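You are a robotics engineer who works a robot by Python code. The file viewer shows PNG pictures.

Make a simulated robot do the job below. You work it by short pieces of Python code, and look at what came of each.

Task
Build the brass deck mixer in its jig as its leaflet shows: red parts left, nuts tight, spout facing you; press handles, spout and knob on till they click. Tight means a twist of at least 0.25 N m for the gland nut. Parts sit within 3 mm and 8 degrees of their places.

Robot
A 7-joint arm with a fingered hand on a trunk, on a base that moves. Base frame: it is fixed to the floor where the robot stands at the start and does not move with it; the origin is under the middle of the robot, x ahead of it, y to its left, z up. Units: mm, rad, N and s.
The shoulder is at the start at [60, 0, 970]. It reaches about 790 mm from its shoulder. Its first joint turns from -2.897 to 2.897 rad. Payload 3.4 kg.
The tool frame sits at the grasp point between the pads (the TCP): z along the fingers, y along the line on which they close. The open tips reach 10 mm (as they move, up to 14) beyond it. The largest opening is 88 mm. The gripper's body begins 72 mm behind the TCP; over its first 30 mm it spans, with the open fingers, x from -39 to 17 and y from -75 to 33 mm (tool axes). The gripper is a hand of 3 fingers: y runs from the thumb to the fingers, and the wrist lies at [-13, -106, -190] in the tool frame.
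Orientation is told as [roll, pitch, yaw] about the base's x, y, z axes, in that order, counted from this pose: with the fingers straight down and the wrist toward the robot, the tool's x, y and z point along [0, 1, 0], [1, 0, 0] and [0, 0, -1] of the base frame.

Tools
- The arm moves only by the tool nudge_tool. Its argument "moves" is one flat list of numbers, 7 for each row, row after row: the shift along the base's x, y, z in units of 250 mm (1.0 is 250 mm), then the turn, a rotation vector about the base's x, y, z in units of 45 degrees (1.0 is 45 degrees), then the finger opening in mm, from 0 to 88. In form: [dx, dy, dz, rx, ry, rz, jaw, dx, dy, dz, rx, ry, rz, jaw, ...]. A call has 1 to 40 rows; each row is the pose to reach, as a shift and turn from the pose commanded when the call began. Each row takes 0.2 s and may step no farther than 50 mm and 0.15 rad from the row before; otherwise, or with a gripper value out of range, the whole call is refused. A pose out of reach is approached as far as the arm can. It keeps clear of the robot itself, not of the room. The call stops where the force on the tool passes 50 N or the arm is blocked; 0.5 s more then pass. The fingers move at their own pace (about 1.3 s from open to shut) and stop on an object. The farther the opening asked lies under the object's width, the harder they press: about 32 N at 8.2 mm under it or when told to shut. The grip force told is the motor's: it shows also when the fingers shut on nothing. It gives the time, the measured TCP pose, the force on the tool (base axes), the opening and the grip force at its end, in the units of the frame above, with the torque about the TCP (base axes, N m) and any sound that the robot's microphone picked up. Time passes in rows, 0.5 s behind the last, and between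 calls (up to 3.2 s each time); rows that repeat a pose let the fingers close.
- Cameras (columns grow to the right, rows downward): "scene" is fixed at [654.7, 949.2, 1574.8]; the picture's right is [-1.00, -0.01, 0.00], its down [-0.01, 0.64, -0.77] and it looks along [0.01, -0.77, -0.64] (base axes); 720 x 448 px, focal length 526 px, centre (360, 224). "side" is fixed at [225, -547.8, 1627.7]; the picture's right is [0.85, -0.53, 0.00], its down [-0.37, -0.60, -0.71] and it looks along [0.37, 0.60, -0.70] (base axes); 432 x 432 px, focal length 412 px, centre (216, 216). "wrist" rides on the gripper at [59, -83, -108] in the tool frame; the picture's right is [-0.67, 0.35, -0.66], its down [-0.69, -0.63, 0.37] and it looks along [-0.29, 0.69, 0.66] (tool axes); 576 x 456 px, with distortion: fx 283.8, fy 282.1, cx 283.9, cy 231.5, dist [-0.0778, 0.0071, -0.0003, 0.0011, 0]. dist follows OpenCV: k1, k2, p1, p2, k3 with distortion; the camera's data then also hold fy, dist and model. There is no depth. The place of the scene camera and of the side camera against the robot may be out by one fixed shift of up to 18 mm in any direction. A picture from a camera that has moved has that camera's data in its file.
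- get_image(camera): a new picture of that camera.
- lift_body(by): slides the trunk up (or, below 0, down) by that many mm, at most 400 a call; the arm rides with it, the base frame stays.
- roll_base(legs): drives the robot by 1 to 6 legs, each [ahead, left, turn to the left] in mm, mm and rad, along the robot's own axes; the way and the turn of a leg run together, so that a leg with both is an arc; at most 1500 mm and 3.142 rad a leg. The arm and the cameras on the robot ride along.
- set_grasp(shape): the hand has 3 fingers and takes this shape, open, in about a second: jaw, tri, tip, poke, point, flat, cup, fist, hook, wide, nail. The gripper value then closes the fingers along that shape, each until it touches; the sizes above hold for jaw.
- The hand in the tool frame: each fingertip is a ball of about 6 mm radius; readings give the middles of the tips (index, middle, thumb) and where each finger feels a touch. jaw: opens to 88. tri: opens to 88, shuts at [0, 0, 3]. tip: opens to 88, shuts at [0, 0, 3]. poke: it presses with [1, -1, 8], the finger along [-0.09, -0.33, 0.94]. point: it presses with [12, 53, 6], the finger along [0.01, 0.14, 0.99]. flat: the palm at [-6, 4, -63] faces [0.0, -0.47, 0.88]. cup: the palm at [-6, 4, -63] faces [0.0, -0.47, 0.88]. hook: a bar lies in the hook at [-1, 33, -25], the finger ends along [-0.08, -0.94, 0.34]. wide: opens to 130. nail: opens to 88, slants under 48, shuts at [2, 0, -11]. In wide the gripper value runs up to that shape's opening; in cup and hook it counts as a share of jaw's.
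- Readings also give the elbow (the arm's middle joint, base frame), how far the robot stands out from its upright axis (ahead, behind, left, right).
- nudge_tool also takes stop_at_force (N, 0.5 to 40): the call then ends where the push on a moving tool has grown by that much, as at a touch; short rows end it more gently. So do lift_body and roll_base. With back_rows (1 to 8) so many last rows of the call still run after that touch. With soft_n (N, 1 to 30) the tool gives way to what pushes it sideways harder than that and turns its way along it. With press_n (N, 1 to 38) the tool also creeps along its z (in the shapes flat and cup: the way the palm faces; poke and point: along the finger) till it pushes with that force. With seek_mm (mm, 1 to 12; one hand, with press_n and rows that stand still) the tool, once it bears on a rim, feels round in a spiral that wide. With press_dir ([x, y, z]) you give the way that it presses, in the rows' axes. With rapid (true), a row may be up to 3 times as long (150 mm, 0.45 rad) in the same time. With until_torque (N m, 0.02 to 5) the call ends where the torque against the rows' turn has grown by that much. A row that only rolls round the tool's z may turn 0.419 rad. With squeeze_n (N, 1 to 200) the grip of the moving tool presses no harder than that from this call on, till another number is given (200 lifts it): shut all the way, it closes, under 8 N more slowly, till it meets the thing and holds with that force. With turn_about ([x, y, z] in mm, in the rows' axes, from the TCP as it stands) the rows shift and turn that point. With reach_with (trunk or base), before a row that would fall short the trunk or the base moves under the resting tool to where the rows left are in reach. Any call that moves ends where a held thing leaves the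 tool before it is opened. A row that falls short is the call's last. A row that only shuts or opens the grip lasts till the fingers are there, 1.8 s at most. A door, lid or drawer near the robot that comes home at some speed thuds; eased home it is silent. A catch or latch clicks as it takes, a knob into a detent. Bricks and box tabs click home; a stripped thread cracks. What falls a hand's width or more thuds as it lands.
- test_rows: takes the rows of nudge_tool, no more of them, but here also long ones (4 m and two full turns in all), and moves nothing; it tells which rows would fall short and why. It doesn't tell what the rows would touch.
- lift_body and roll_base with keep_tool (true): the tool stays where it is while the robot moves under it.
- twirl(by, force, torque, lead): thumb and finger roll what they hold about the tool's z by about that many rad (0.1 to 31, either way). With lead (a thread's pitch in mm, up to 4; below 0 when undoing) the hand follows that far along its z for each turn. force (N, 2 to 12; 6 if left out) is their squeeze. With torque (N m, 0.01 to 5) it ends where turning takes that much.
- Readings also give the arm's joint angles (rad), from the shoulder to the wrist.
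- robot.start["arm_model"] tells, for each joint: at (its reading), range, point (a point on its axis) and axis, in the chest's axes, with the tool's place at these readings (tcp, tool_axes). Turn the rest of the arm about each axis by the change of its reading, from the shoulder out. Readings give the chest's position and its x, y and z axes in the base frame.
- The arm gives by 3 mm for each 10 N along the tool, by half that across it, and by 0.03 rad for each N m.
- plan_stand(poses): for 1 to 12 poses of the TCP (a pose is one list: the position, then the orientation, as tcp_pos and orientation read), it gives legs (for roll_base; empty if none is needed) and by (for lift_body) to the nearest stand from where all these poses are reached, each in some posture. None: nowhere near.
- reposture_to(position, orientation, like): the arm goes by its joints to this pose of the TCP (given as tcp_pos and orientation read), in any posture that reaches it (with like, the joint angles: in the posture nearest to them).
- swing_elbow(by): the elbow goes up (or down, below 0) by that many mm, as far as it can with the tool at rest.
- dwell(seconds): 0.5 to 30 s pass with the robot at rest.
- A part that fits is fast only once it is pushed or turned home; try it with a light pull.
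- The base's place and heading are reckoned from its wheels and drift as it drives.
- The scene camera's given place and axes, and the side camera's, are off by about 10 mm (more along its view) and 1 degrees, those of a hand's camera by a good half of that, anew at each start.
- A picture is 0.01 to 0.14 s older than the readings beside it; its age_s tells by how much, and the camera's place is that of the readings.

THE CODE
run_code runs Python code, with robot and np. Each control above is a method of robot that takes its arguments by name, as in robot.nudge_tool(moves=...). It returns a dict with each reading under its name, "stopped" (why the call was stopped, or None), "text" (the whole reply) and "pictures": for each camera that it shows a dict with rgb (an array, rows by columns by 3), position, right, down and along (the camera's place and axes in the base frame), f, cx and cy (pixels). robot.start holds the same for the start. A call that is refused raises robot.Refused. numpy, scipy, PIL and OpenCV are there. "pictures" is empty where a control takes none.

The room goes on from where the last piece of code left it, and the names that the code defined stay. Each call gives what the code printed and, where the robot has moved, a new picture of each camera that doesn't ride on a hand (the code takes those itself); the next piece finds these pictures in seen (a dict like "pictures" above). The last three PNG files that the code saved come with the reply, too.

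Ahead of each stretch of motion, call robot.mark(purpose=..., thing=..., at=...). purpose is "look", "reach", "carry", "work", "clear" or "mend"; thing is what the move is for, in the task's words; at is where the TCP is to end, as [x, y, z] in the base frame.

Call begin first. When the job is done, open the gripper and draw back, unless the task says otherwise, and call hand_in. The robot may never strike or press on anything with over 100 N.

Request:
begin()

```text
The code runs in /workdir/runs/start0.
time_s: 0.0
tcp_pos: [310.3, -242.5, 1069.8]
orientation: [0.001, 0.001, 0.001]
wrist_force: [-0.1, -0.5, -0.3]
ft_torque: [-0.04, 0.01, 0.02]
finger_gap: 87.4
finger_force: 0.0
shape: jaw
fingertips: [[4.6, 48.3, 1.8], [-8.7, 50.0, 3.1], [0.6, -49.4, 0.6]]
joint angles: [0.735, -0.208, -0.269, 1.791, 0.513, 1.222, -1.107]
elbow: [39.0, 9.9, 1233.3]
trunk travel left (down, up): [-443.0, 147.0]
robot x, y, heading: [3.9, 1.7, 0.002]
stands out: [375.0, 245.0, 238.0, 302.0]
chest position: [-0.8, 0.1, 968.7]
chest axes: [[1.0, 0.0, 0.0007], [0.0, 1.0, -0.0002], [-0.0007, 0.0002, 1.0]]
at 0 s; pictures: scene, side
```

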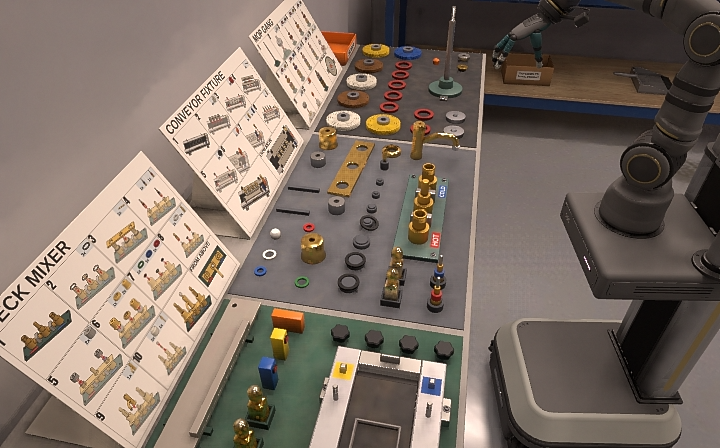

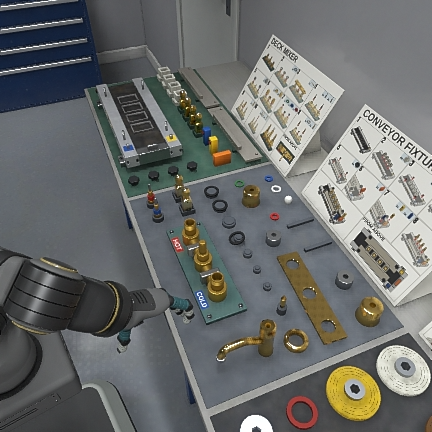

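```python
from PIL import Image
import cv2, json
print(robot.start.keys())
for k,v in robot.start.items():
    if k!='pictures': print(k, v)
for c,p in robot.start['pictures'].items():
    print(c,{k:v for k,v in p.items() if k!='rgb'})
def up(rgb,box,s,name):
    im=Image.fromarray(rgb).crop(box)
    im=im.resize((im.width*s,im.height*s),Image.BICUBIC); im.save(name)
sc=robot.start['pictures']['scene']['rgb']; sd=robot.start['pictures']['side']['rgb']
up(sc,(0,140,250,448),4,'a.png')
up(sc,(240,110,480,330),5,'b.png')
up(sd,(130,160,410,410),4,'c.png')
```

```text
dict_keys(['stopped', 'text', 'time_s', 'tcp_pos', 'orientation', 'wrist_force', 'ft_torque', 'finger_gap', 'finger_force', 'shape', 'fingertips', 'joint angles', 'elbow', 'trunk travel left (down, up)', 'robot x, y, heading', 'stands out', 'chest position', 'chest axes', 'pictures', 'arm_model'])
stopped None
text time_s: 0.0
tcp_pos: [310.3, -242.5, 1069.8]
orientation: [0.001, 0.001, 0.001]
wrist_force: [-0.1, -0.5, -0.3]
ft_torque: [-0.04, 0.01, 0.02]
finger_gap: 87.4
finger_force: 0.0
shape: jaw
fingertips: [[4.6, 48.3, 1.8], [-8.7, 50.0, 3.1], [0.6, -49.4, 0.6]]
joint angles: [0.735, -0.208, -0.269, 1.791, 0.513, 1.222, -1.107]
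elbow: [39.0, 9.9, 1233.3]
trunk travel left (down, up): [-443.0, 147.0]
robot x, y, heading: [3.9, 1.7, 0.002]
stands out: [375.0, 245.0, 238.0, 302.0]
chest position: [-0.8, 0.1, 968.7]
chest axes: [[1.0, 0.0, 0.0007], [0.0, 1.0, -0.0002], [-0.0007, 0.0002, 1.0]]
time_s 0.0
tcp_pos [310.3, -242.5, 1069.8]
orientation [0.001, 0.001, 0.001]
wrist_force [-0.1, -0.5, -0.3]
ft_torque [-0.04, 0.01, 0.02]
finger_gap 87.4
finger_force 0.0
shape jaw
fingertips [[4.6, 48.3, 1.8], [-8.7, 50.0, 3.1], [0.6, -49.4, 0.6]]
joint angles [0.735, -0.208, -0.269, 1.791, 0.513, 1.222, -1.107]
elbow [39.0, 9.9, 1233.3]
trunk travel left (down, up) [-443.0, 147.0]
robot x, y, heading [3.9, 1.7, 0.002]
stands out [375.0, 245.0, 238.0, 302.0]
chest position [-0.8, 0.1, 968.7]
chest axes [[1.0, 0.0, 0.0007], [0.0, 1.0, -0.0002], [-0.0007, 0.0002, 1.0]]
arm_model {'at': [0.73548, -0.20682, -0.26843, 1.79018, 0.51365, 1.22138, -1.10584], 'range': [[-2.86234, 2.86234], [-1.46608, 2.05949], [-2.56563, 2.56563], [0.03491, 2.56563], [-2.86234, 2.86234], [-2.00713, 2.00713], [-3.00197, 3.00197]], 'point': [[60.6, -0.2, -153.2], [60.7, -0.2, 0.3], [48.9, 10.5, 76.8], [39.1, 7.2, 261.9], [91.9, -77.9, 294.1], [206.5, -255.3, 289.8], [248.5, -255.3, 233.9]], 'axis': [[-0.0007, 0.0002, -1.0], [0.6709, 0.7415, -0.0003], [-0.1516, 0.1375, 0.9788], [0.8394, 0.5409, 0.054], [0.5425, -0.8398, -0.0203], [0.7142, 0.4483, 0.5375], [0.6013, 0.0001, -0.799]], 'slides': [False, False, False, False, False, False, False], 'tcp': [312.2, -242.6, 99.9], 'tool_axes': [[0.0, 1.0, 0.0002], [1.0, 0.0, -0.0006], [-0.0006, 0.0002, -1.0]]}
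scene {'position': array([ 654.7,  949.2, 1574.8]), 'right': array([-1.  , -0.01,  0.  ]), 'down': array([-0.0064,  0.6428, -0.766 ]), 'along': array([ 0.0076, -0.7659, -0.6429]), 'f': 525.8, 'cx': 360.0, 'cy': 224.0, 'age_s': 0.06}
wrist {'position': array([ 226.3, -181.3, 1176.7]), 'right': array([ 0.3493, -0.67  ,  0.6551]), 'down': array([-0.6295, -0.6856, -0.3656]), 'along': array([ 0.6941, -0.2846, -0.6612]), 'f': 283.8, 'cx': 283.9, 'cy': 231.5, 'fy': 282.1, 'dist': array([-0.0778,  0.0071, -0.0003,  0.0011,  0.    ]), 'model': 'radial', 'age_s': 0.024}
side {'position': array([ 225. , -547.8, 1627.7]), 'right': array([ 0.85  , -0.5269,  0.    ]), 'down': array([-0.3702, -0.5972, -0.7115]), 'along': array([ 0.3749,  0.6047, -0.7027]), 'f': 411.6, 'cx': 216.0, 'cy': 216.0, 'age_s': 0.096}
at 0 s; pictures: a.png, b.png, c.png
```

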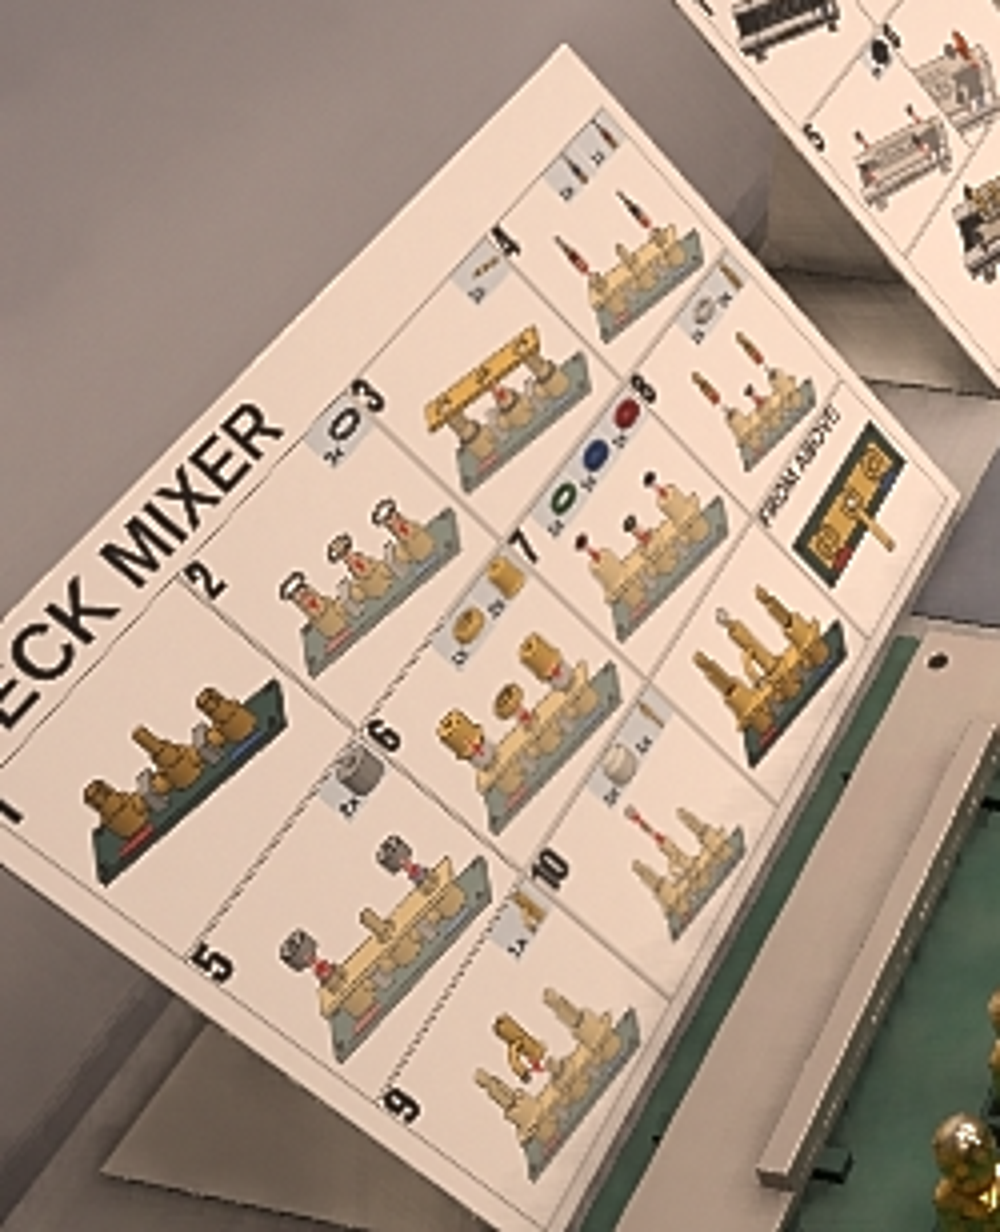

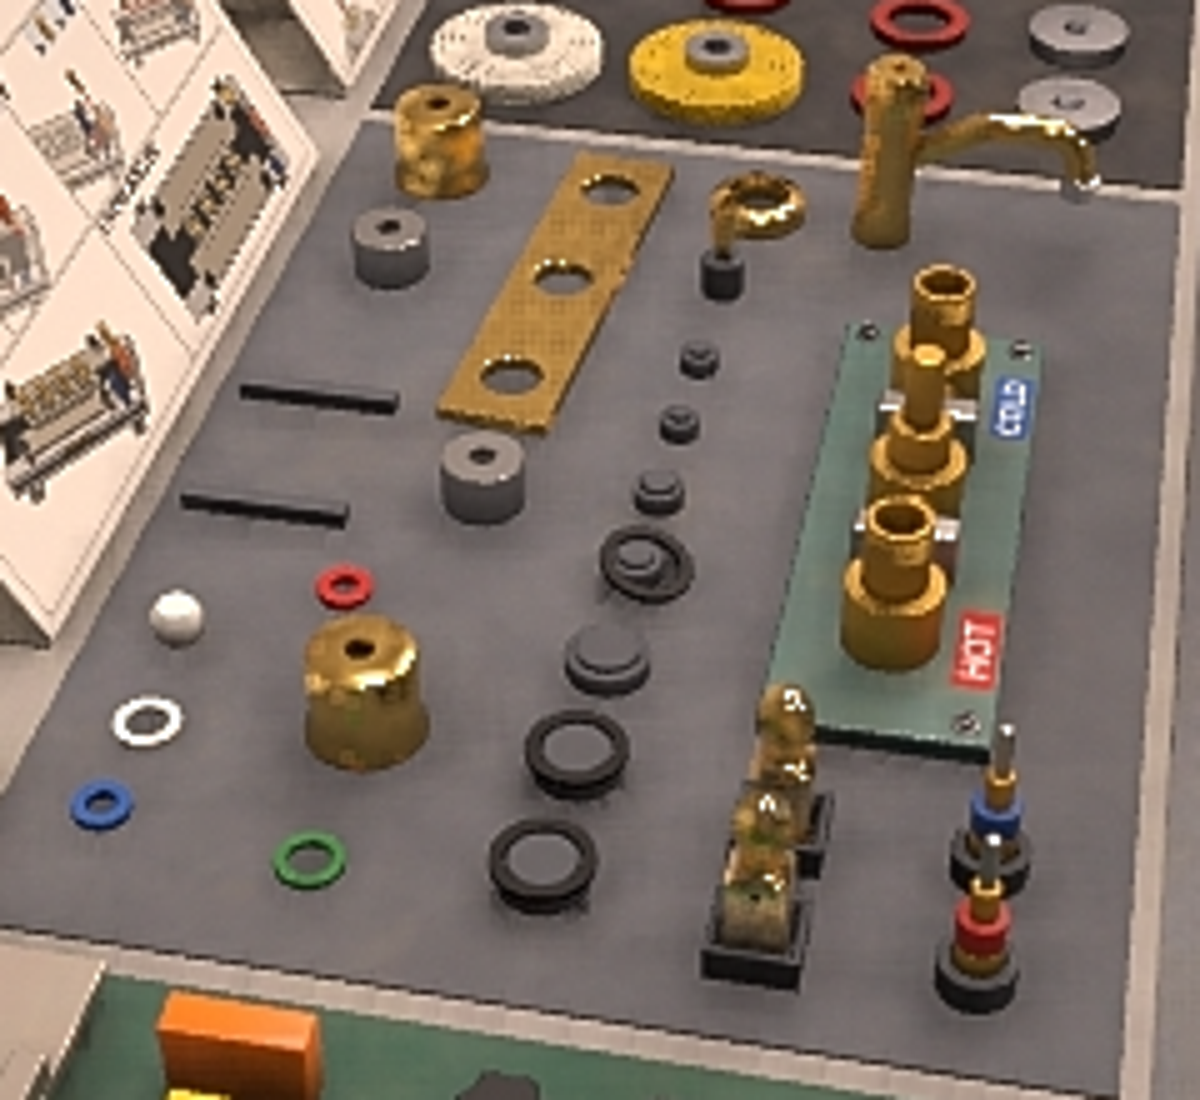

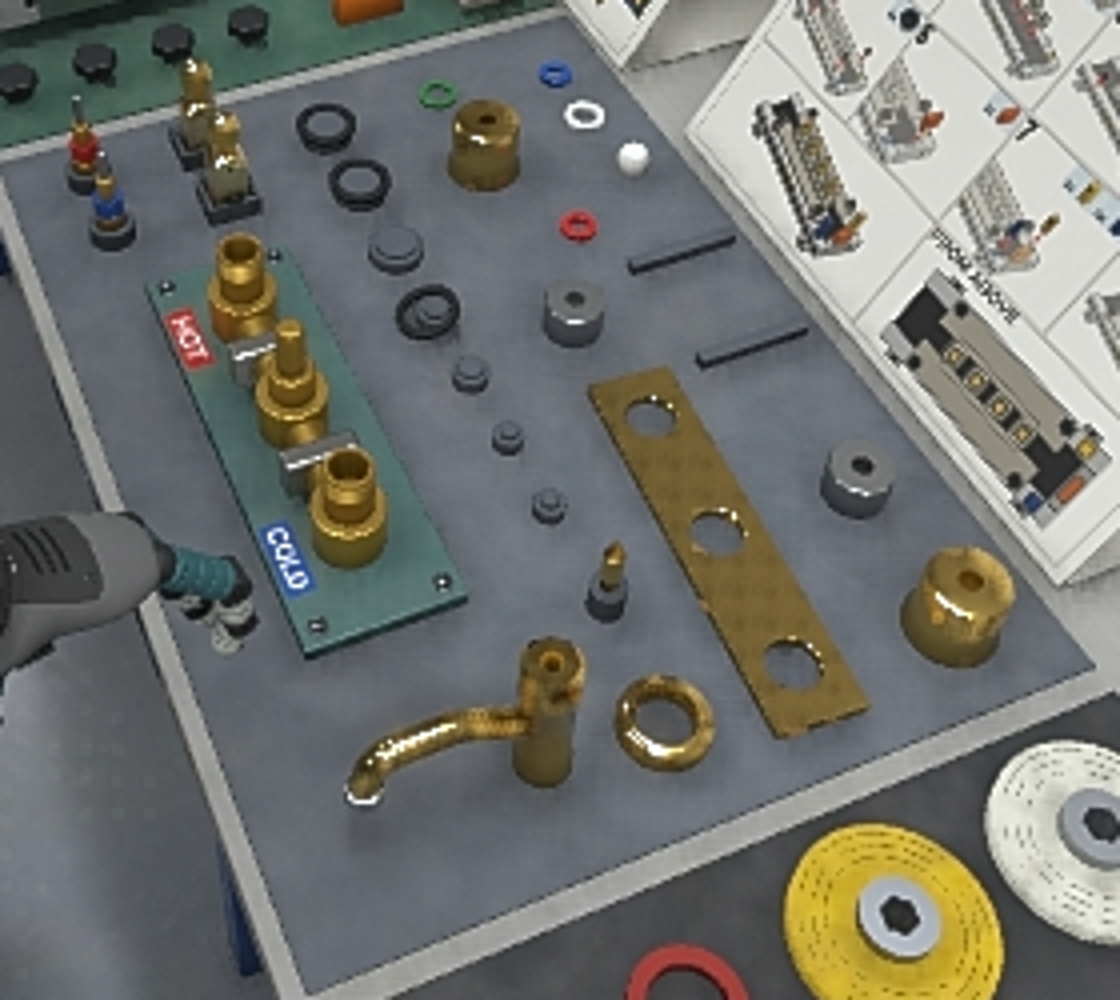

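```python
def avg(cam,n=8):
    acc=[];
    for i in range(n):
        r=robot.get_image(camera=cam)
        p=r['pictures'][cam]; acc.append(p['rgb'].astype(np.float32))
    p=dict(p); p['rgb']=np.clip(np.mean(acc,0),0,255).astype(np.uint8); p['flt']=np.mean(acc,0); p['sd']=np.std(acc,0).mean()
    return p
S0=avg('scene',12); D0=avg('side',12); W0=avg('wrist',4)
print(S0['sd'],D0['sd'],W0['sd'])
src=np.float32([[-35,327],[141,151],[240,264],[135,448]])
# corners: top-left (out of picture), top-right, bottom-right, bottom-left
def rect(rgb,src,w,h,name):
    M=cv2.getPerspectiveTransform(np.float32(src),np.float32([[0,0],[w,0],[w,h],[0,h]]))
    o=cv2.warpPerspective(rgb,M,(w,h),flags=cv2.INTER_LANCZOS4)
    Image.fromarray(o).save(name); return o
o=rect(S0['rgb'],[[-27,323],[141,151],[240,264],[134,453]],1500,1200,'a.png')
up(D0['rgb'],(220,25,360,185),7,'b.png')
up(W0['rgb'],(0,0,576,456),2,'c.png')
```

```text
0.74090123 0.71418154 3.11638
at 0 s; pictures: a.png, b.png, c.png
```

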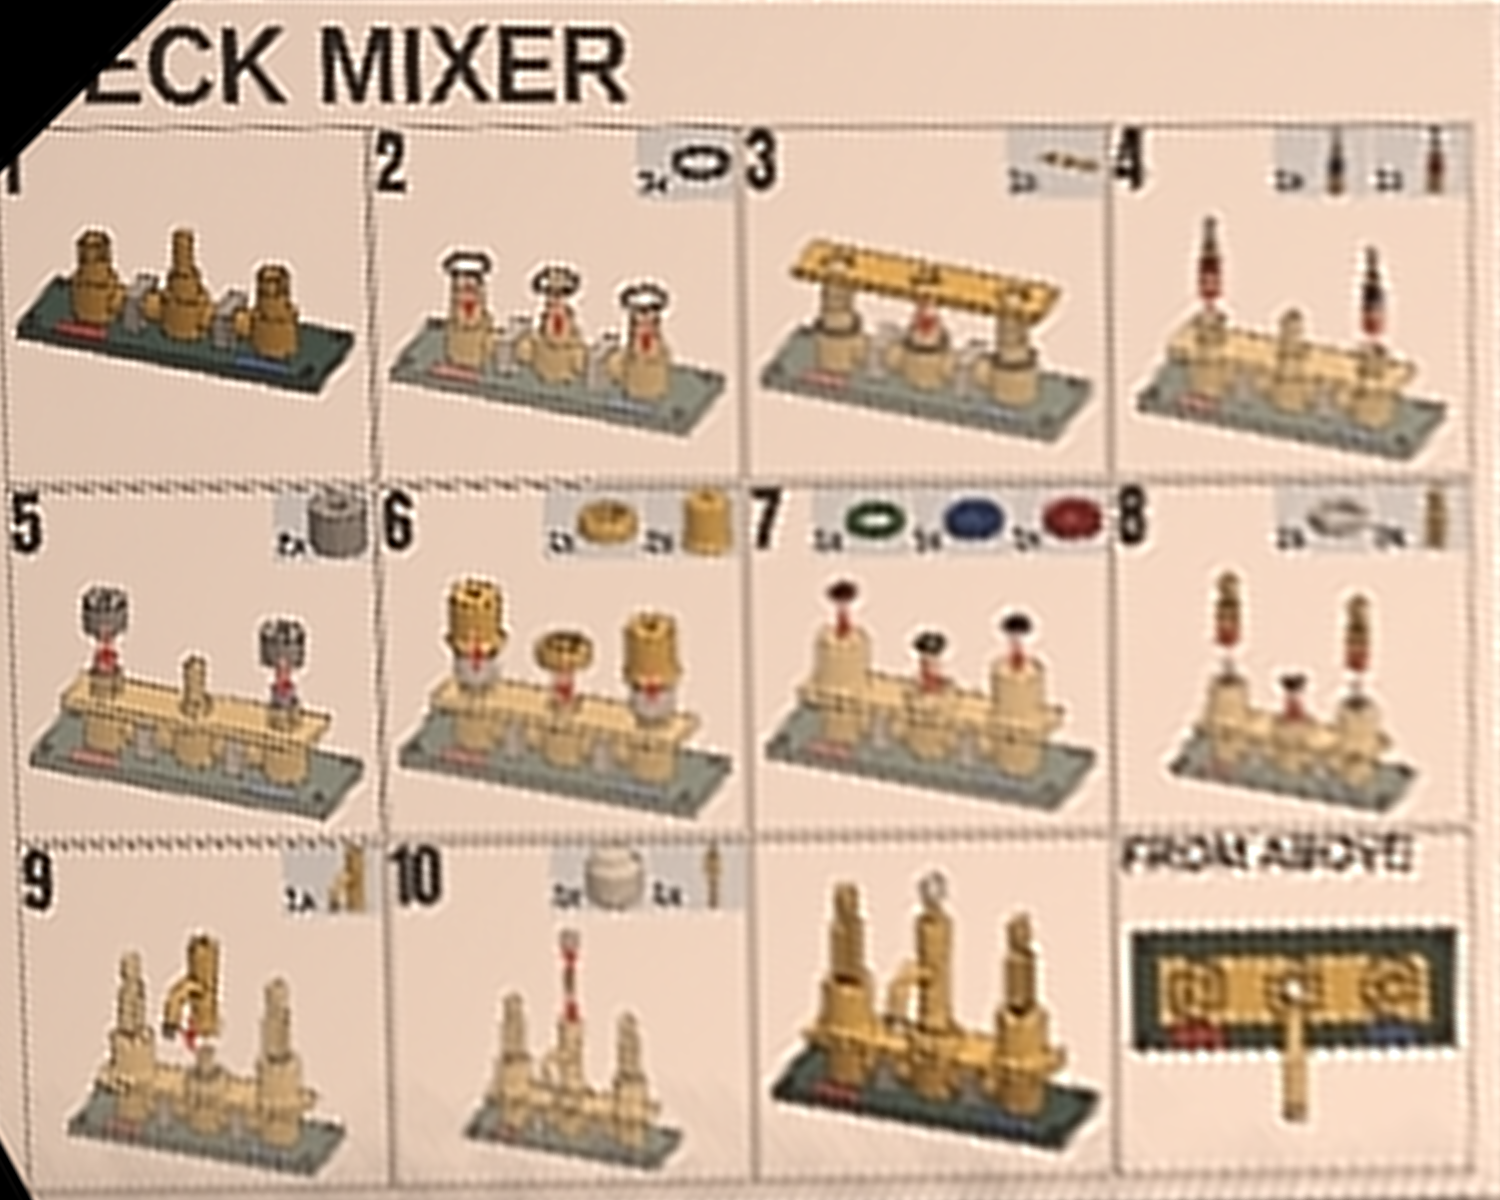

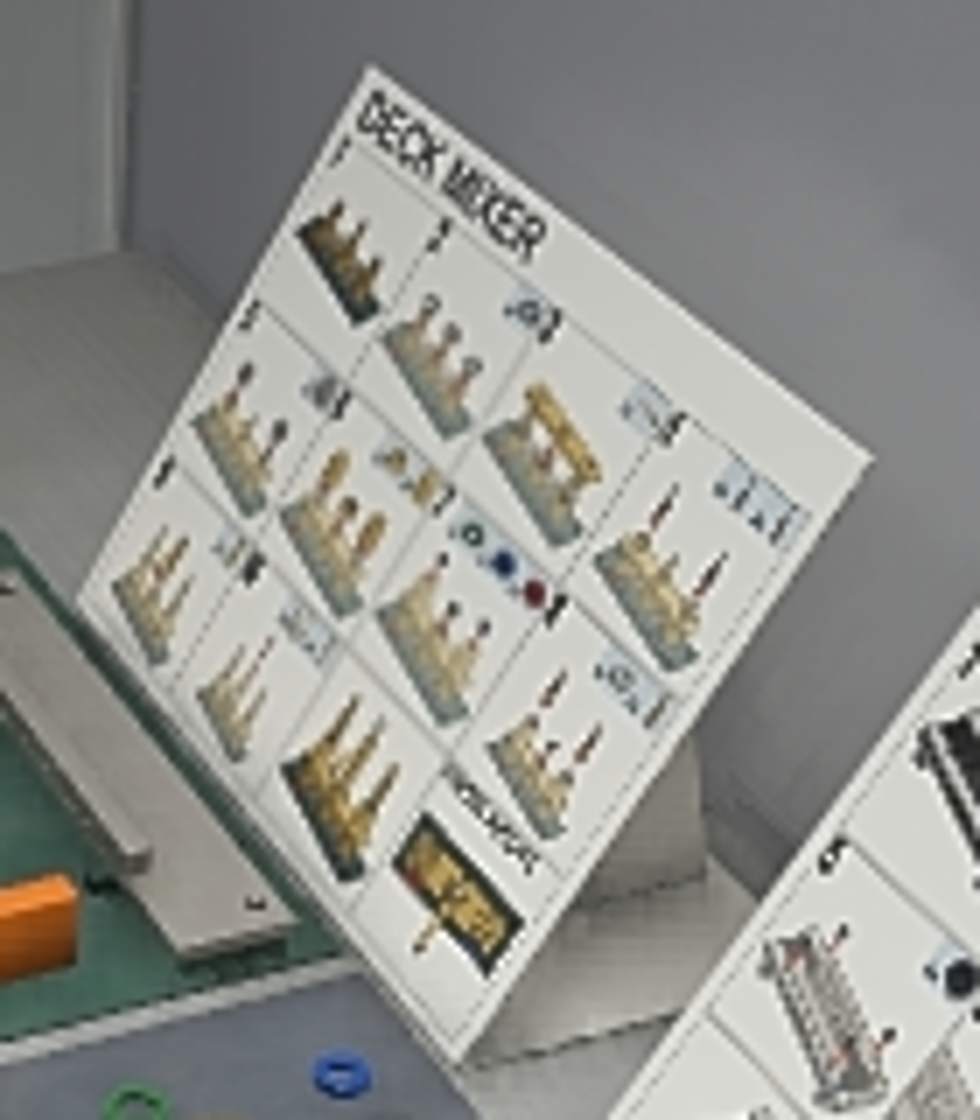

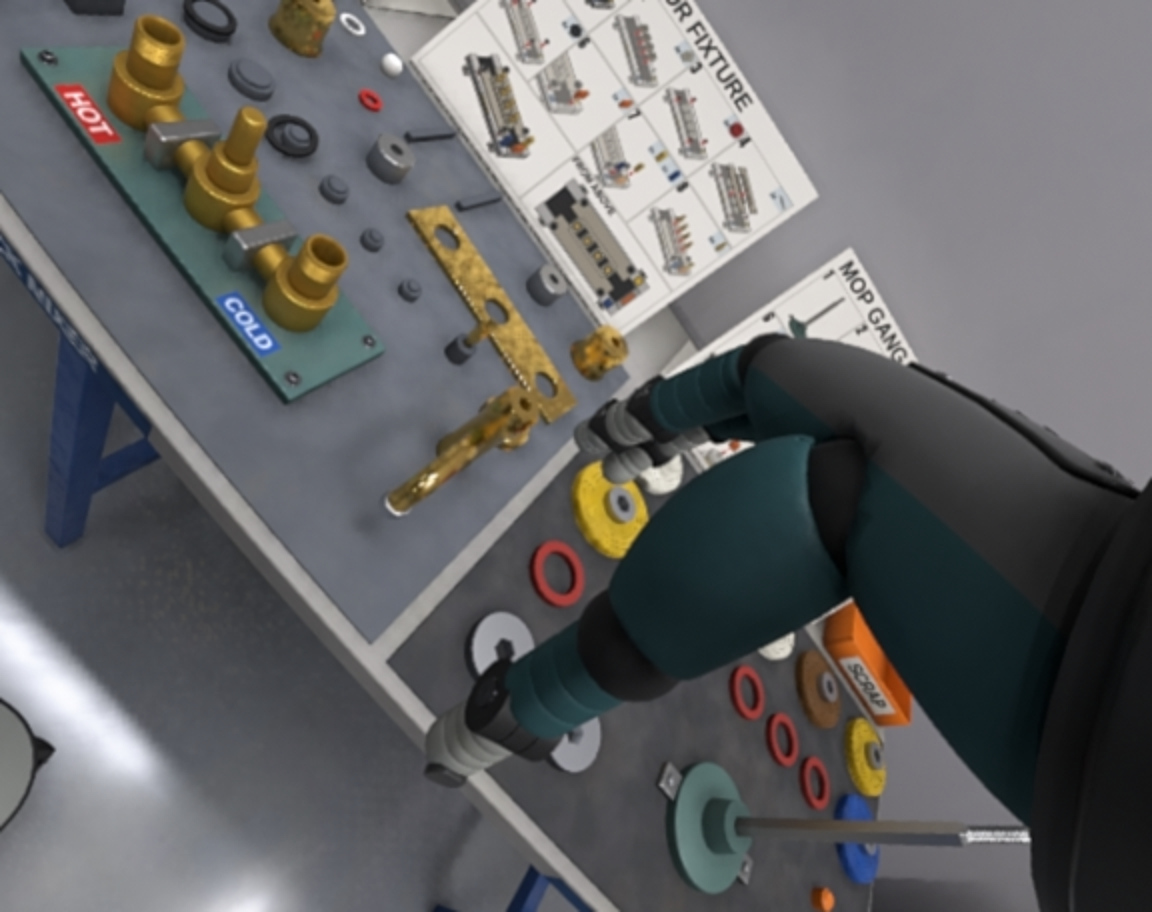

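```python
from PIL import ImageDraw
from scipy.spatial.transform import Rotation as Rot
from scipy.optimize import least_squares
def zoom(rgb,box,s,name,step=10,pts=None,polys=None,gain=1.0,gamma=1.0):
    x0,y0,x1,y1=[int(round(b)) for b in box]
    a=np.clip(255*((np.asarray(rgb,np.float32)/255*gain).clip(0,1))**gamma,0,255).astype(np.uint8)
    im=Image.fromarray(a).crop((x0,y0,x1,y1))
    im=im.resize((im.width*s,im.height*s),Image.BICUBIC)
    d=ImageDraw.Draw(im)
    T=lambda u,v:((u-x0+0.5)*s,(v-y0+0.5)*s)   # pixel-centre coordinates
    if step:
        for u in range((x0//step+1)*step,x1,step):
            X=T(u,0)[0]; d.line([(X,0),(X,7)],fill=(255,255,0)); d.text((X+2,7),str(u),fill=(255,255,0))
            for v in range((y0//step+1)*step,y1,step):
                Y=T(0,v)[1]; d.ellipse([X-1,Y-1,X+1,Y+1],fill=(0,255,255))
        for v in range((y0//step+1)*step,y1,step):
            Y=T(0,v)[1]; d.line([(0,Y),(7,Y)],fill=(255,255,0)); d.text((9,Y-5),str(v),fill=(255,255,0))
    for p in (pts or []):
        X,Y=T(p[0],p[1]); c=p[2] if len(p)>2 else (255,0,255)
        d.line([(X-5,Y),(X+5,Y)],fill=c); d.line([(X,Y-5),(X,Y+5)],fill=c)
    for P in (polys or []):
        c=(255,0,255)
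        if isinstance(P,tuple): P,c=P
        d.line([T(u,v) for u,v in P],fill=c)
    if name: im.save(name)
    return im
W0=avg('wrist',12)
zoom(S0['rgb'],(245,115,475,325),6,'a.png')
zoom(D0['rgb'],(140,165,400,375),6,'b.png')
zoom(W0['rgb'],(0,0,330,270),5,'c.png')
```

```text
at 0 s; pictures: a.png, b.png, c.png
```

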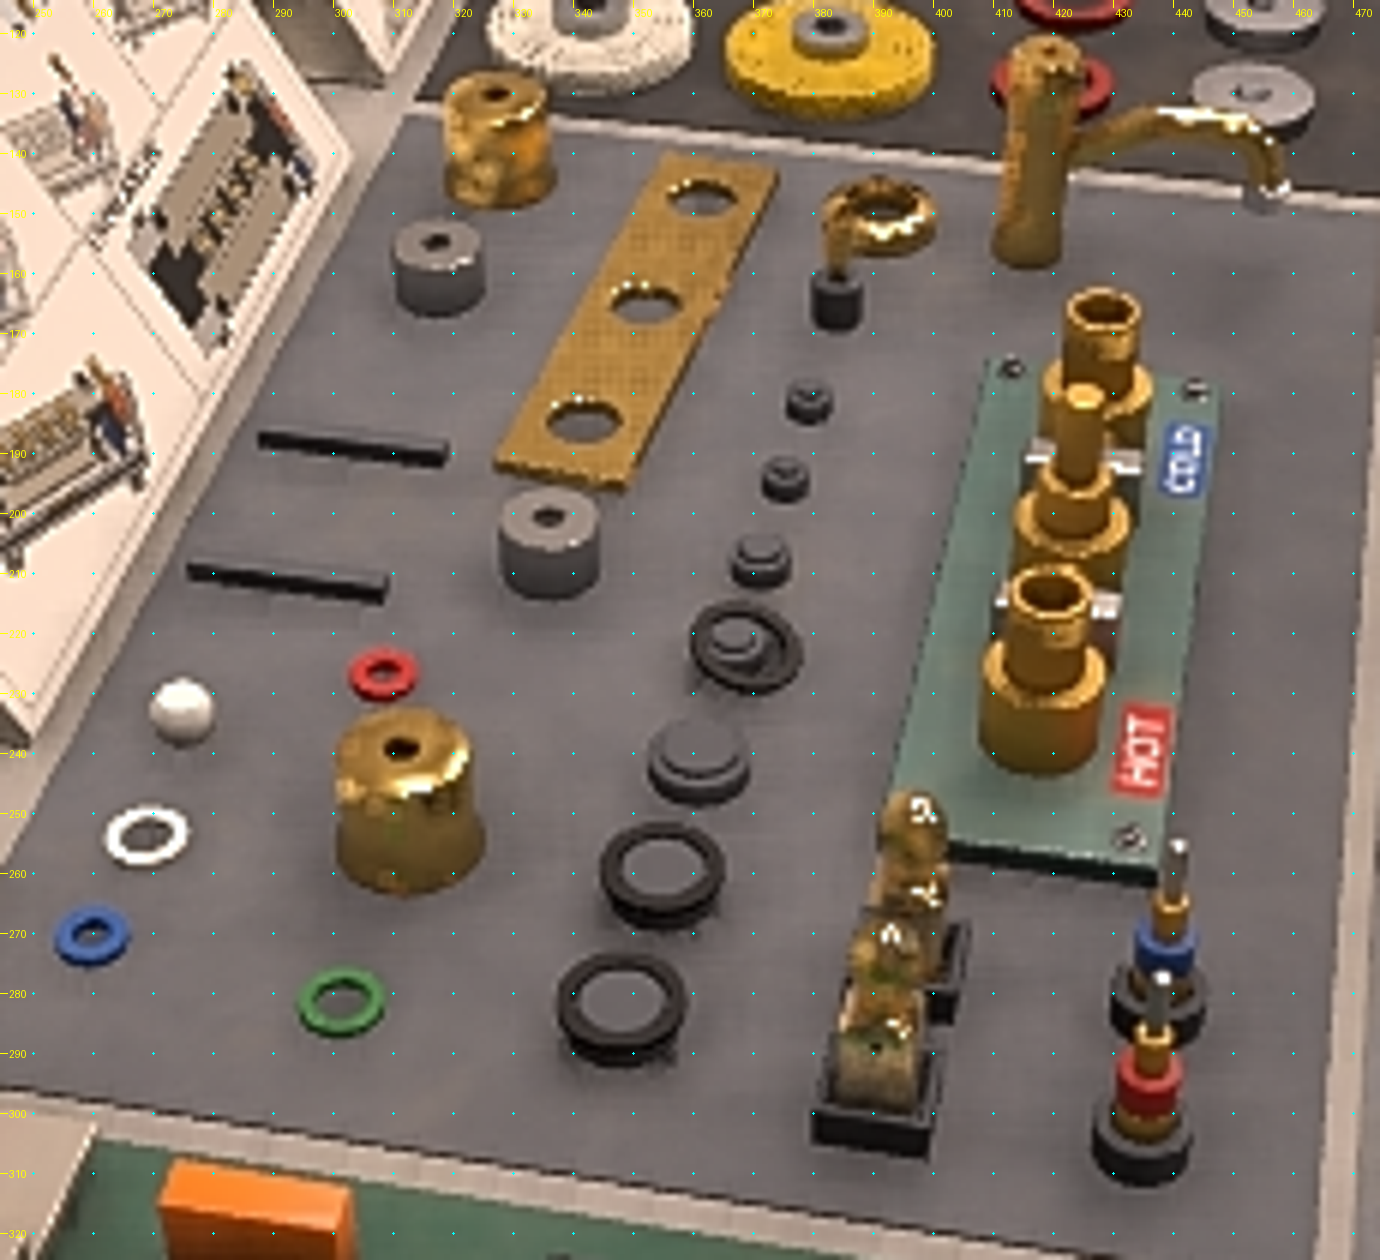

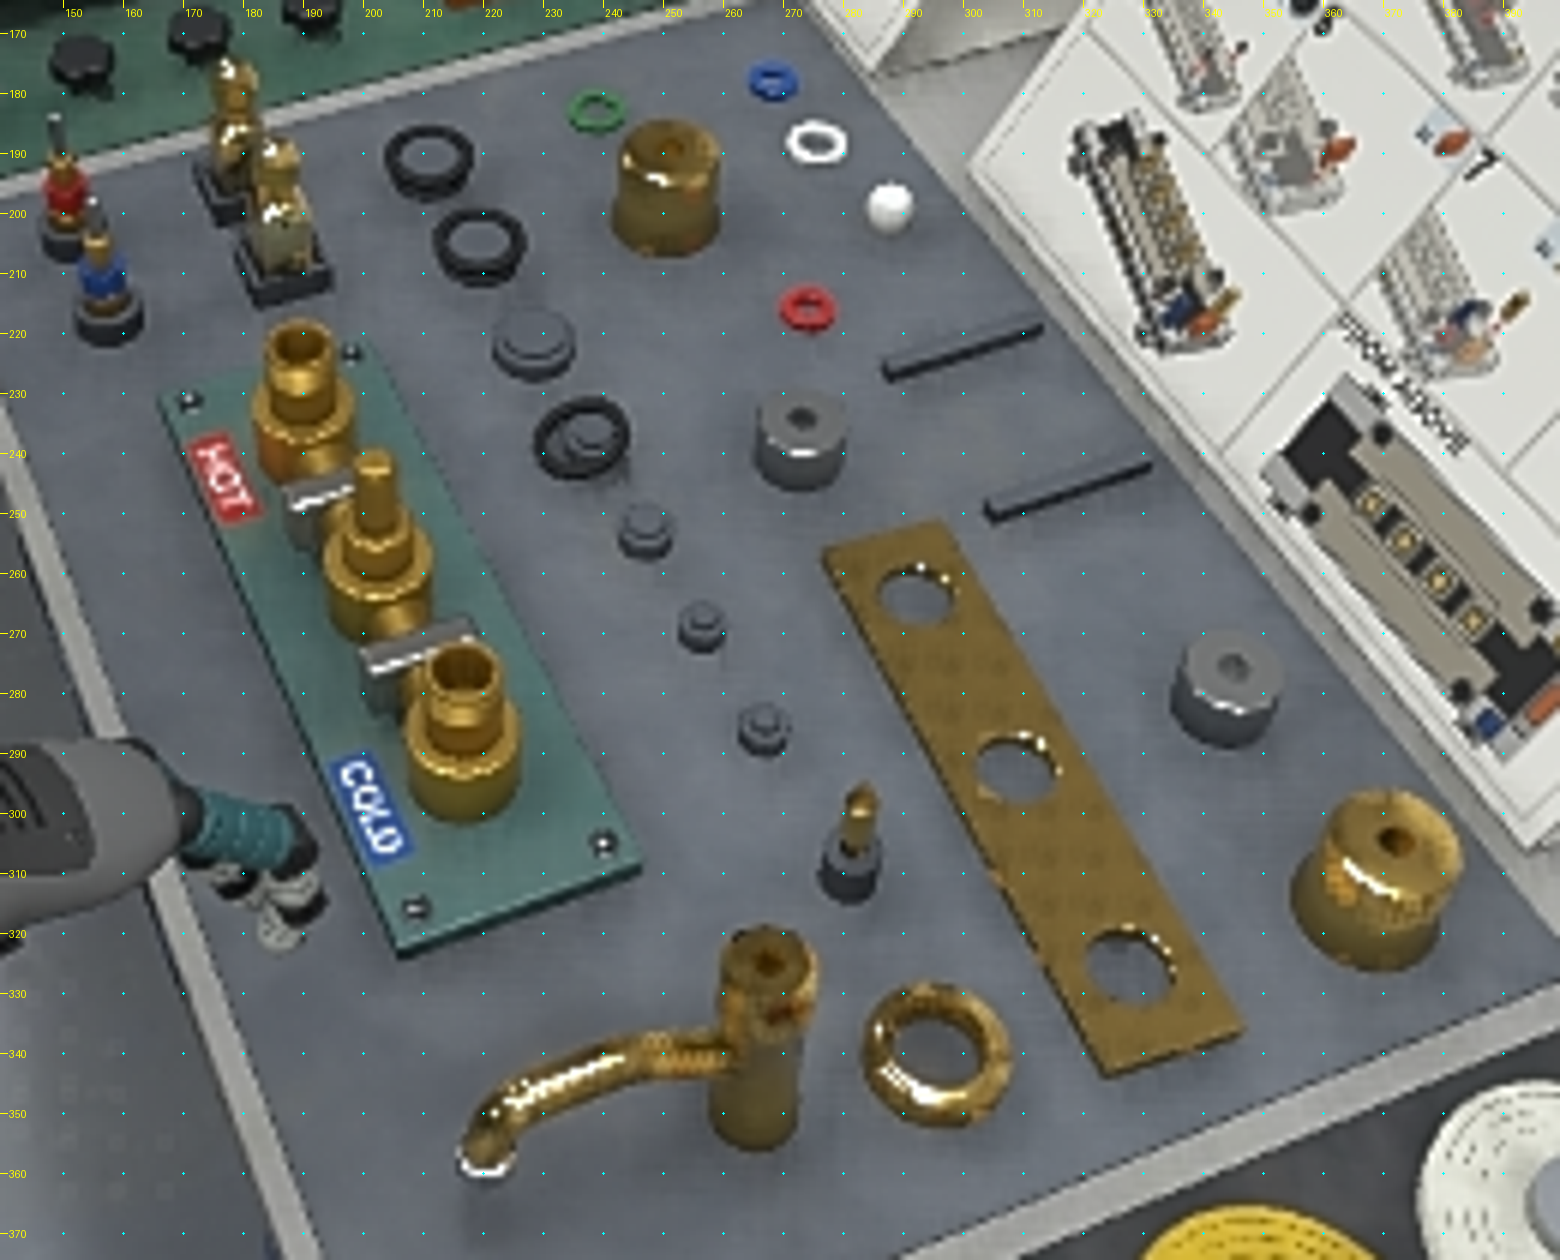

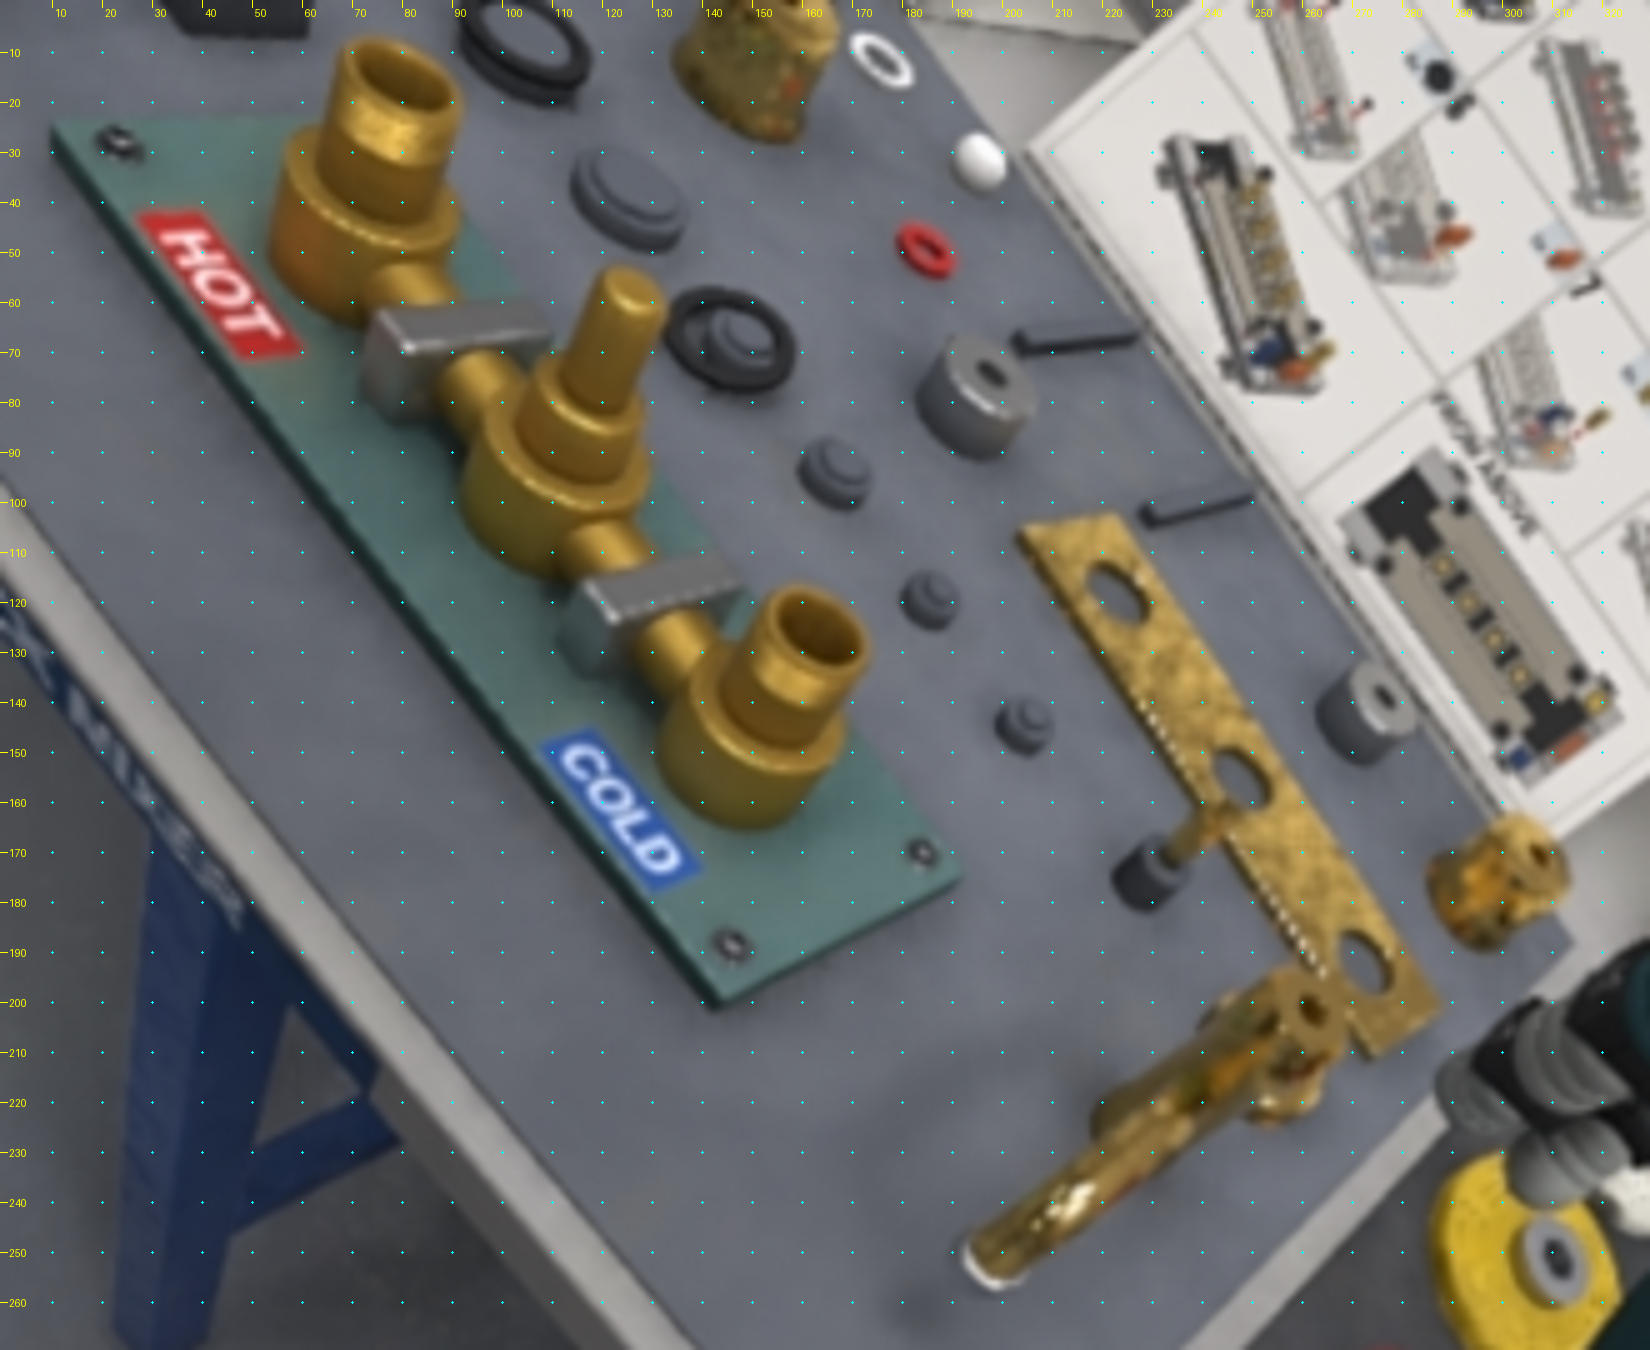

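```python
R0=np.array([[0,1,0],[1,0,0],[0,0,-1.]]).T
def Rof(o): return Rot.from_euler('xyz',o).as_matrix()@R0
def oof(R): return Rot.from_matrix(R@R0.T).as_euler('xyz')
def camRT(p):
    R=np.array([p['right'],p['down'],p['along']]).T
    U,_,Vt=np.linalg.svd(R); return U@Vt, np.array(p['position'],float)
CAL={'scene':np.zeros(6),'side':np.zeros(6),'wrist':np.zeros(7)}
def campose(p,cal=None):
    c=(cal or CAL)[p['cam']]
    R,t=camRT(p)
    return R@Rot.from_rotvec(c[3:6]).as_matrix(), t+R@c[:3]
def proj(p,X,cal=None):
    R,t=campose(p,cal); X=np.asarray(X,float)
    q=(X-t)@R; x=q[...,0]/q[...,2]; y=q[...,1]/q[...,2]
    if 'dist' in p:
        k1,k2,p1,p2,k3=p['dist']; r2=x*x+y*y; m=1+k1*r2+k2*r2*r2+k3*r2**3
        x,y=x*m+2*p1*x*y+p2*(r2+2*x*x), y*m+p1*(r2+2*y*y)+2*p2*x*y
    off=0.5
    return np.stack([p['f']*x+p['cx']-off, p.get('fy',p['f'])*y+p['cy']-off],-1)
def ray(p,uv,cal=None):
    R,t=campose(p,cal); off=0.5
    x=(uv[0]+off-p['cx'])/p['f']; y=(uv[1]+off-p['cy'])/p.get('fy',p['f'])
    if 'dist' in p:
        k1,k2,p1,p2,k3=p['dist']; xd,yd=x,y
        for i in range(20):
            r2=x*x+y*y; m=1+k1*r2+k2*r2*r2+k3*r2**3
            x,y=(xd-2*p1*x*y-p2*(r2+2*x*x))/m,(yd-p1*(r2+2*y*y)-2*p2*x*y)/m
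    d=R@np.array([x,y,1.]); return t,d/np.linalg.norm(d)
def onz(p,uv,z):
    t,d=ray(p,uv); return t+d*(z-t[2])/d[2]
def tri(obs):
    A=np.zeros((3,3));b=np.zeros(3)
    for p,uv in obs:
        t,d=ray(p,uv); M=np.eye(3)-np.outer(d,d); A+=M;b+=M@t
    return np.linalg.solve(A,b)
S0['cam']='scene';D0['cam']='side';W0['cam']='wrist'
PIC={'S0':S0,'D0':D0,'W0':W0}
OBS=[]
def addobs(pic,x0,y0,s,d,sig=0.5):
    for k,(X,Y) in d.items(): OBS.append((pic,k,np.array([X/s+x0-0.5,Y/s+y0-0.5]),sig))
addobs('S0',245,115,6,dict(scb=(1011,368),scf=(1196,388),shf=(1129,838),cold=(1103,310),mid=(1085,397),hot=(1051,590),spout=(1048,50),shA=(496,92),nutA=(437,241),nutB=(548,516),shB=(401,747),red=(383,672),knob=(183,711),white=(147,835),blue=(92,934),green=(341,1000),seal1=(622,1000),seal2=(662,868),ph3=(701,196),ph2=(646,303),ph1=(584,420),cartR=(1162,978),cartB=(1178,846),h1=(885,952),h2=(912,822),seal3=(745,646),collar=(880,210)),0.35)
addobs('D0',140,165,6,dict(scb=(602,843),scf=(416,908),shf=(190,400),cold=(463,665),mid=(374,462),hot=(299,342),spout=(767,962),shA=(1394,839),nutA=(1233,667),nutB=(801,418),shB=(672,146),red=(808,308),knob=(889,208),white=(817,142),blue=(772,80),green=(597,111),seal1=(429,158),seal2=(479,242),ph3=(1130,964),ph2=(1016,768),ph1=(916,595),cartR=(55,119),cartB=(92,202),h1=(234,80),h2=(277,158),seal3=(581,436),collar=(938,1050)),0.35)
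addobs('W0',0,0,5,dict(scb=(922,853),scf=(732,945),shf=(119,143),cold=(818,627),mid=(635,291),hot=(402,77),spout=(1312,1010),shA=(1538,853),nutA=(1385,697),nutB=(991,373),red=(926,249),knob=(980,162),white=(882,61),ph3=(1366,962),ph2=(1243,779),ph1=(1118,592),seal3=(730,338)),0.4)
PT={}
def BA(extra=None,verbose=True):
    names=sorted({o[1] for o in OBS if sum(1 for q in OBS if q[1]==o[1])>=2})
    for n in names:
        if n not in PT: PT[n]=tri([(PIC[o[0]],o[2]) for o in OBS if o[1]==n])
    idx={n:i for i,n in enumerate(names)}
    x0=np.concatenate([CAL['scene'],CAL['side'],CAL['wrist'][:6]]+[PT[n] for n in names])
    def un(x): return {'scene':x[:6],'side':x[6:12],'wrist':x[12:18]}, x[18:].reshape(-1,3)
    def res(x):
        cal,P=un(x); r=[]
        for pic in PIC:
            oo=[o for o in OBS if o[0]==pic and o[1] in idx]
            if not oo: continue
            uv=proj(PIC[pic],P[[idx[o[1]] for o in oo]],cal)
            r.append(((uv-np.array([o[2] for o in oo]))/np.array([o[3] for o in oo])[:,None]).ravel())
        for c in('scene','side'): r.append(cal[c]/np.array([12,12,18,.012,.012,.012]))
        r.append(cal['wrist']/np.array([4,4,5,.007,.007,.007]))
        if extra: r.append(extra(cal,{n:P[i] for n,i in idx.items()}))
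        return np.concatenate(r)
    s=least_squares(res,x0,x_scale='jac')
    cal,P=un(s.x); CAL.update(cal)
    for n,i in idx.items(): PT[n]=P[i]
    if verbose:
        print('cost',s.cost,len(s.fun))
        for c in CAL: print(c,np.round(CAL[c][:3],1),np.round(np.degrees(CAL[c][3:6]),2))
    return s
np.set_printoptions(suppress=True,precision=2,linewidth=160)
def ex(cal,P):
    r=[P['scb'][2]-P['scf'][2],P['shf'][2]-P['scf'][2],P['hot'][2]-P['cold'][2],P['nutA'][2]-P['nutB'][2],P['shA'][2]-P['shB'][2],P['red'][2]-P['blue'][2],P['ph1'][2]-P['ph3'][2]]
    return np.array(r)/0.5
s=BA(ex)
for n in PT: print(n,PT[n],[np.round(proj(PIC[o[0]],PT[n])-o[2],1).tolist() for o in OBS if o[1]==n])
```

```text
cost 10.225783495106858 167
scene [ 1.  -2.2 -7.6] [-0.18 -0.56 -0.46]
side [ 2.6 12.1  8. ] [-0.09 -0.05  0.57]
wrist [ 0.2 -0.8 -0.9] [-0.13  0.72 -0.31]
blue [876.54 191.83 807.9 ] [[0.0, 0.0], [0.1, -0.0]]
cartB [513.86 217.67 882.1 ] [[0.1, 0.0], [0.1, -0.0]]
cartR [524.43 276.92 882.67] [[0.1, 0.0], [0.1, -0.0]]
cold [514.97 -85.46 884.15] [[-0.1, -0.1], [-0.1, 0.3], [0.0, -0.3]]
collar [ 595.55 -271.13  812.15] [[-0.1, -0.1], [-0.1, 0.0]]
green [787.81 220.35 807.31] [[0.0, 0.0], [0.0, -0.0]]
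h1 [608.74 262.81 877.73] [[-0.0, -0.0], [-0.0, 0.0]]
h2 [598.57 203.72 877.83] [[-0.0, -0.0], [-0.0, 0.0]]
hot [546.5   91.12 884.23] [[0.0, 0.1], [-0.0, 0.2], [0.1, -0.1]]
knob [861.05  80.47 812.89] [[-0.0, -0.1], [0.0, -0.0], [-0.2, 0.1]]
mid [530.42   2.02 904.94] [[-0.3, -0.3], [0.0, -0.1], [-0.3, 0.2]]
nutA [ 790.73 -213.08  830.22] [[-0.0, -0.1], [-0.0, 0.0], [0.0, -0.0]]
nutB [730.68 -17.13 830.29] [[0.1, 0.1], [0.2, -0.1], [-0.1, 0.1]]
ph1 [ 721.58 -107.84  811.  ] [[0.1, -0.0], [0.0, -0.1], [0.0, 0.1]]
ph2 [ 698.92 -195.11  810.91] [[-0.0, -0.0], [-0.0, 0.1], [0.0, -0.1]]
ph3 [ 676.69 -282.05  811.06] [[-0.0, 0.1], [-0.1, 0.2], [0.1, -0.2]]
red [789.86  51.45 807.91] [[0.1, 0.1], [-0.0, -0.1], [0.1, 0.0]]
scb [ 542.64 -139.93  817.43] [[0.3, 0.0], [0.2, -0.2], [0.1, 0.0]]
scf [ 468.06 -126.51  817.57] [[-0.3, 0.1], [-0.2, 0.1], [-0.0, 0.1]]
seal1 [692.71 226.81 816.29] [[0.1, 0.0], [0.1, -0.0]]
seal2 [681.22 163.38 816.11] [[0.1, 0.0], [0.1, -0.0]]
seal3 [653.67  38.21 812.41] [[-0.0, 0.0], [-0.1, 0.1], [0.1, -0.0]]
shA [ 770.65 -307.82  849.45] [[0.0, -0.0], [-0.0, -0.1], [0.1, 0.1]]
shB [772.84 139.58 849.54] [[-0.1, -0.0], [-0.1, 0.2]]
shf [517.85 145.77 817.48] [[0.0, -0.1], [-0.1, -0.1], [0.1, 0.0]]
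spout [ 526.72 -250.86  905.82] [[0.2, 0.1], [0.2, -0.1], [-0.0, 0.0]]
white [865.62 141.57 807.55] [[-0.1, -0.1], [-0.1, 0.1], [-0.0, 0.0]]
at 0 s; pictures: none, as the robot has not moved
```

```python
for z in (650,700,720,750,780):
    print(z,[onz(S0,uv,z) for uv in [(562,196),(600,268),(720,275)]])
for z in (200,250,300,350):
    print('base',z,[onz(S0,uv,z) for uv in [(497,340),(515,410),(530,320),(540,432)]])
print('edge',[onz(S0,uv,803) for uv in [(486,60),(476,160),(467,320),(462,440)]])
print('edge side',[onz(D0,uv,803) for uv in [(140,232),(188,375),(212,430)]])
yaw=np.radians(-10)
poses=[[876,192,808,0,0,yaw],[861,80,812,0,0,yaw],[770,-308,835,0,0,yaw],[515,-85,860,0,0,yaw],[546,91,860,0,0,yaw],[530,2,1010,0,0,yaw],[524,277,850,0,0,yaw],[526,-250,880,0,0,yaw]]
r=robot.plan_stand(poses=poses); print(r['text'])
zoom(S0['rgb'],(440,0,720,448),3,'a.png',step=20,gamma=0.7)
zoom(D0['rgb'],(0,150,260,432),4,'b.png',step=20,gamma=0.7)
```

```text
650 [array([  89.08, -286.9 ,  650.  ]), array([ 74.89,   9.64, 650.  ]), array([-212.25,   27.46,  650.  ])]
700 [array([ 119.39, -220.31,  700.  ]), array([105.97,  60.31, 700.  ]), array([-165.76,   77.17,  700.  ])]
720 [array([ 131.51, -193.67,  720.  ]), array([118.4 ,  80.58, 720.  ]), array([-147.17,   97.06,  720.  ])]
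750 [array([ 149.7 , -153.72,  750.  ]), array([137.04, 110.99, 750.  ]), array([-119.27,  126.89,  750.  ])]
780 [array([ 167.88, -113.76,  780.  ]), array([155.68, 141.39, 780.  ]), array([-91.38, 156.72, 780.  ])]
base 200 [array([ 234.24, -109.35,  200.  ]), array([226.3 , 136.95, 200.  ]), array([ 109.35, -194.3 ,  200.  ]), array([170.58, 202.24, 200.  ])]
base 250 [array([249.42, -70.88, 250.  ]), array([241.77, 166.51, 250.  ]), array([ 129.05, -152.76,  250.  ]), array([188.07, 229.44, 250.  ])]
base 300 [array([264.61, -32.4 , 300.  ]), array([257.24, 196.07, 300.  ]), array([ 148.76, -111.21,  300.  ]), array([205.56, 256.63, 300.  ])]
base 350 [array([279.79,   6.07, 350.  ]), array([272.71, 225.62, 350.  ]), array([168.46, -69.66, 350.  ]), array([223.04, 283.83, 350.  ])]
edge [array([ 236.13, -897.94,  803.  ]), array([ 368.73, -238.2 ,  803.  ]), array([465.67, 309.42, 803.  ]), array([504.86, 545.99, 803.  ])]
edge side [array([450.99, 200.37, 803.  ]), array([ 366.58, -211.97,  803.  ]), array([ 353.07, -325.34,  803.  ])]
legs: None
by: None
at 0 s; pictures: scene, side, a.png, b.png
```

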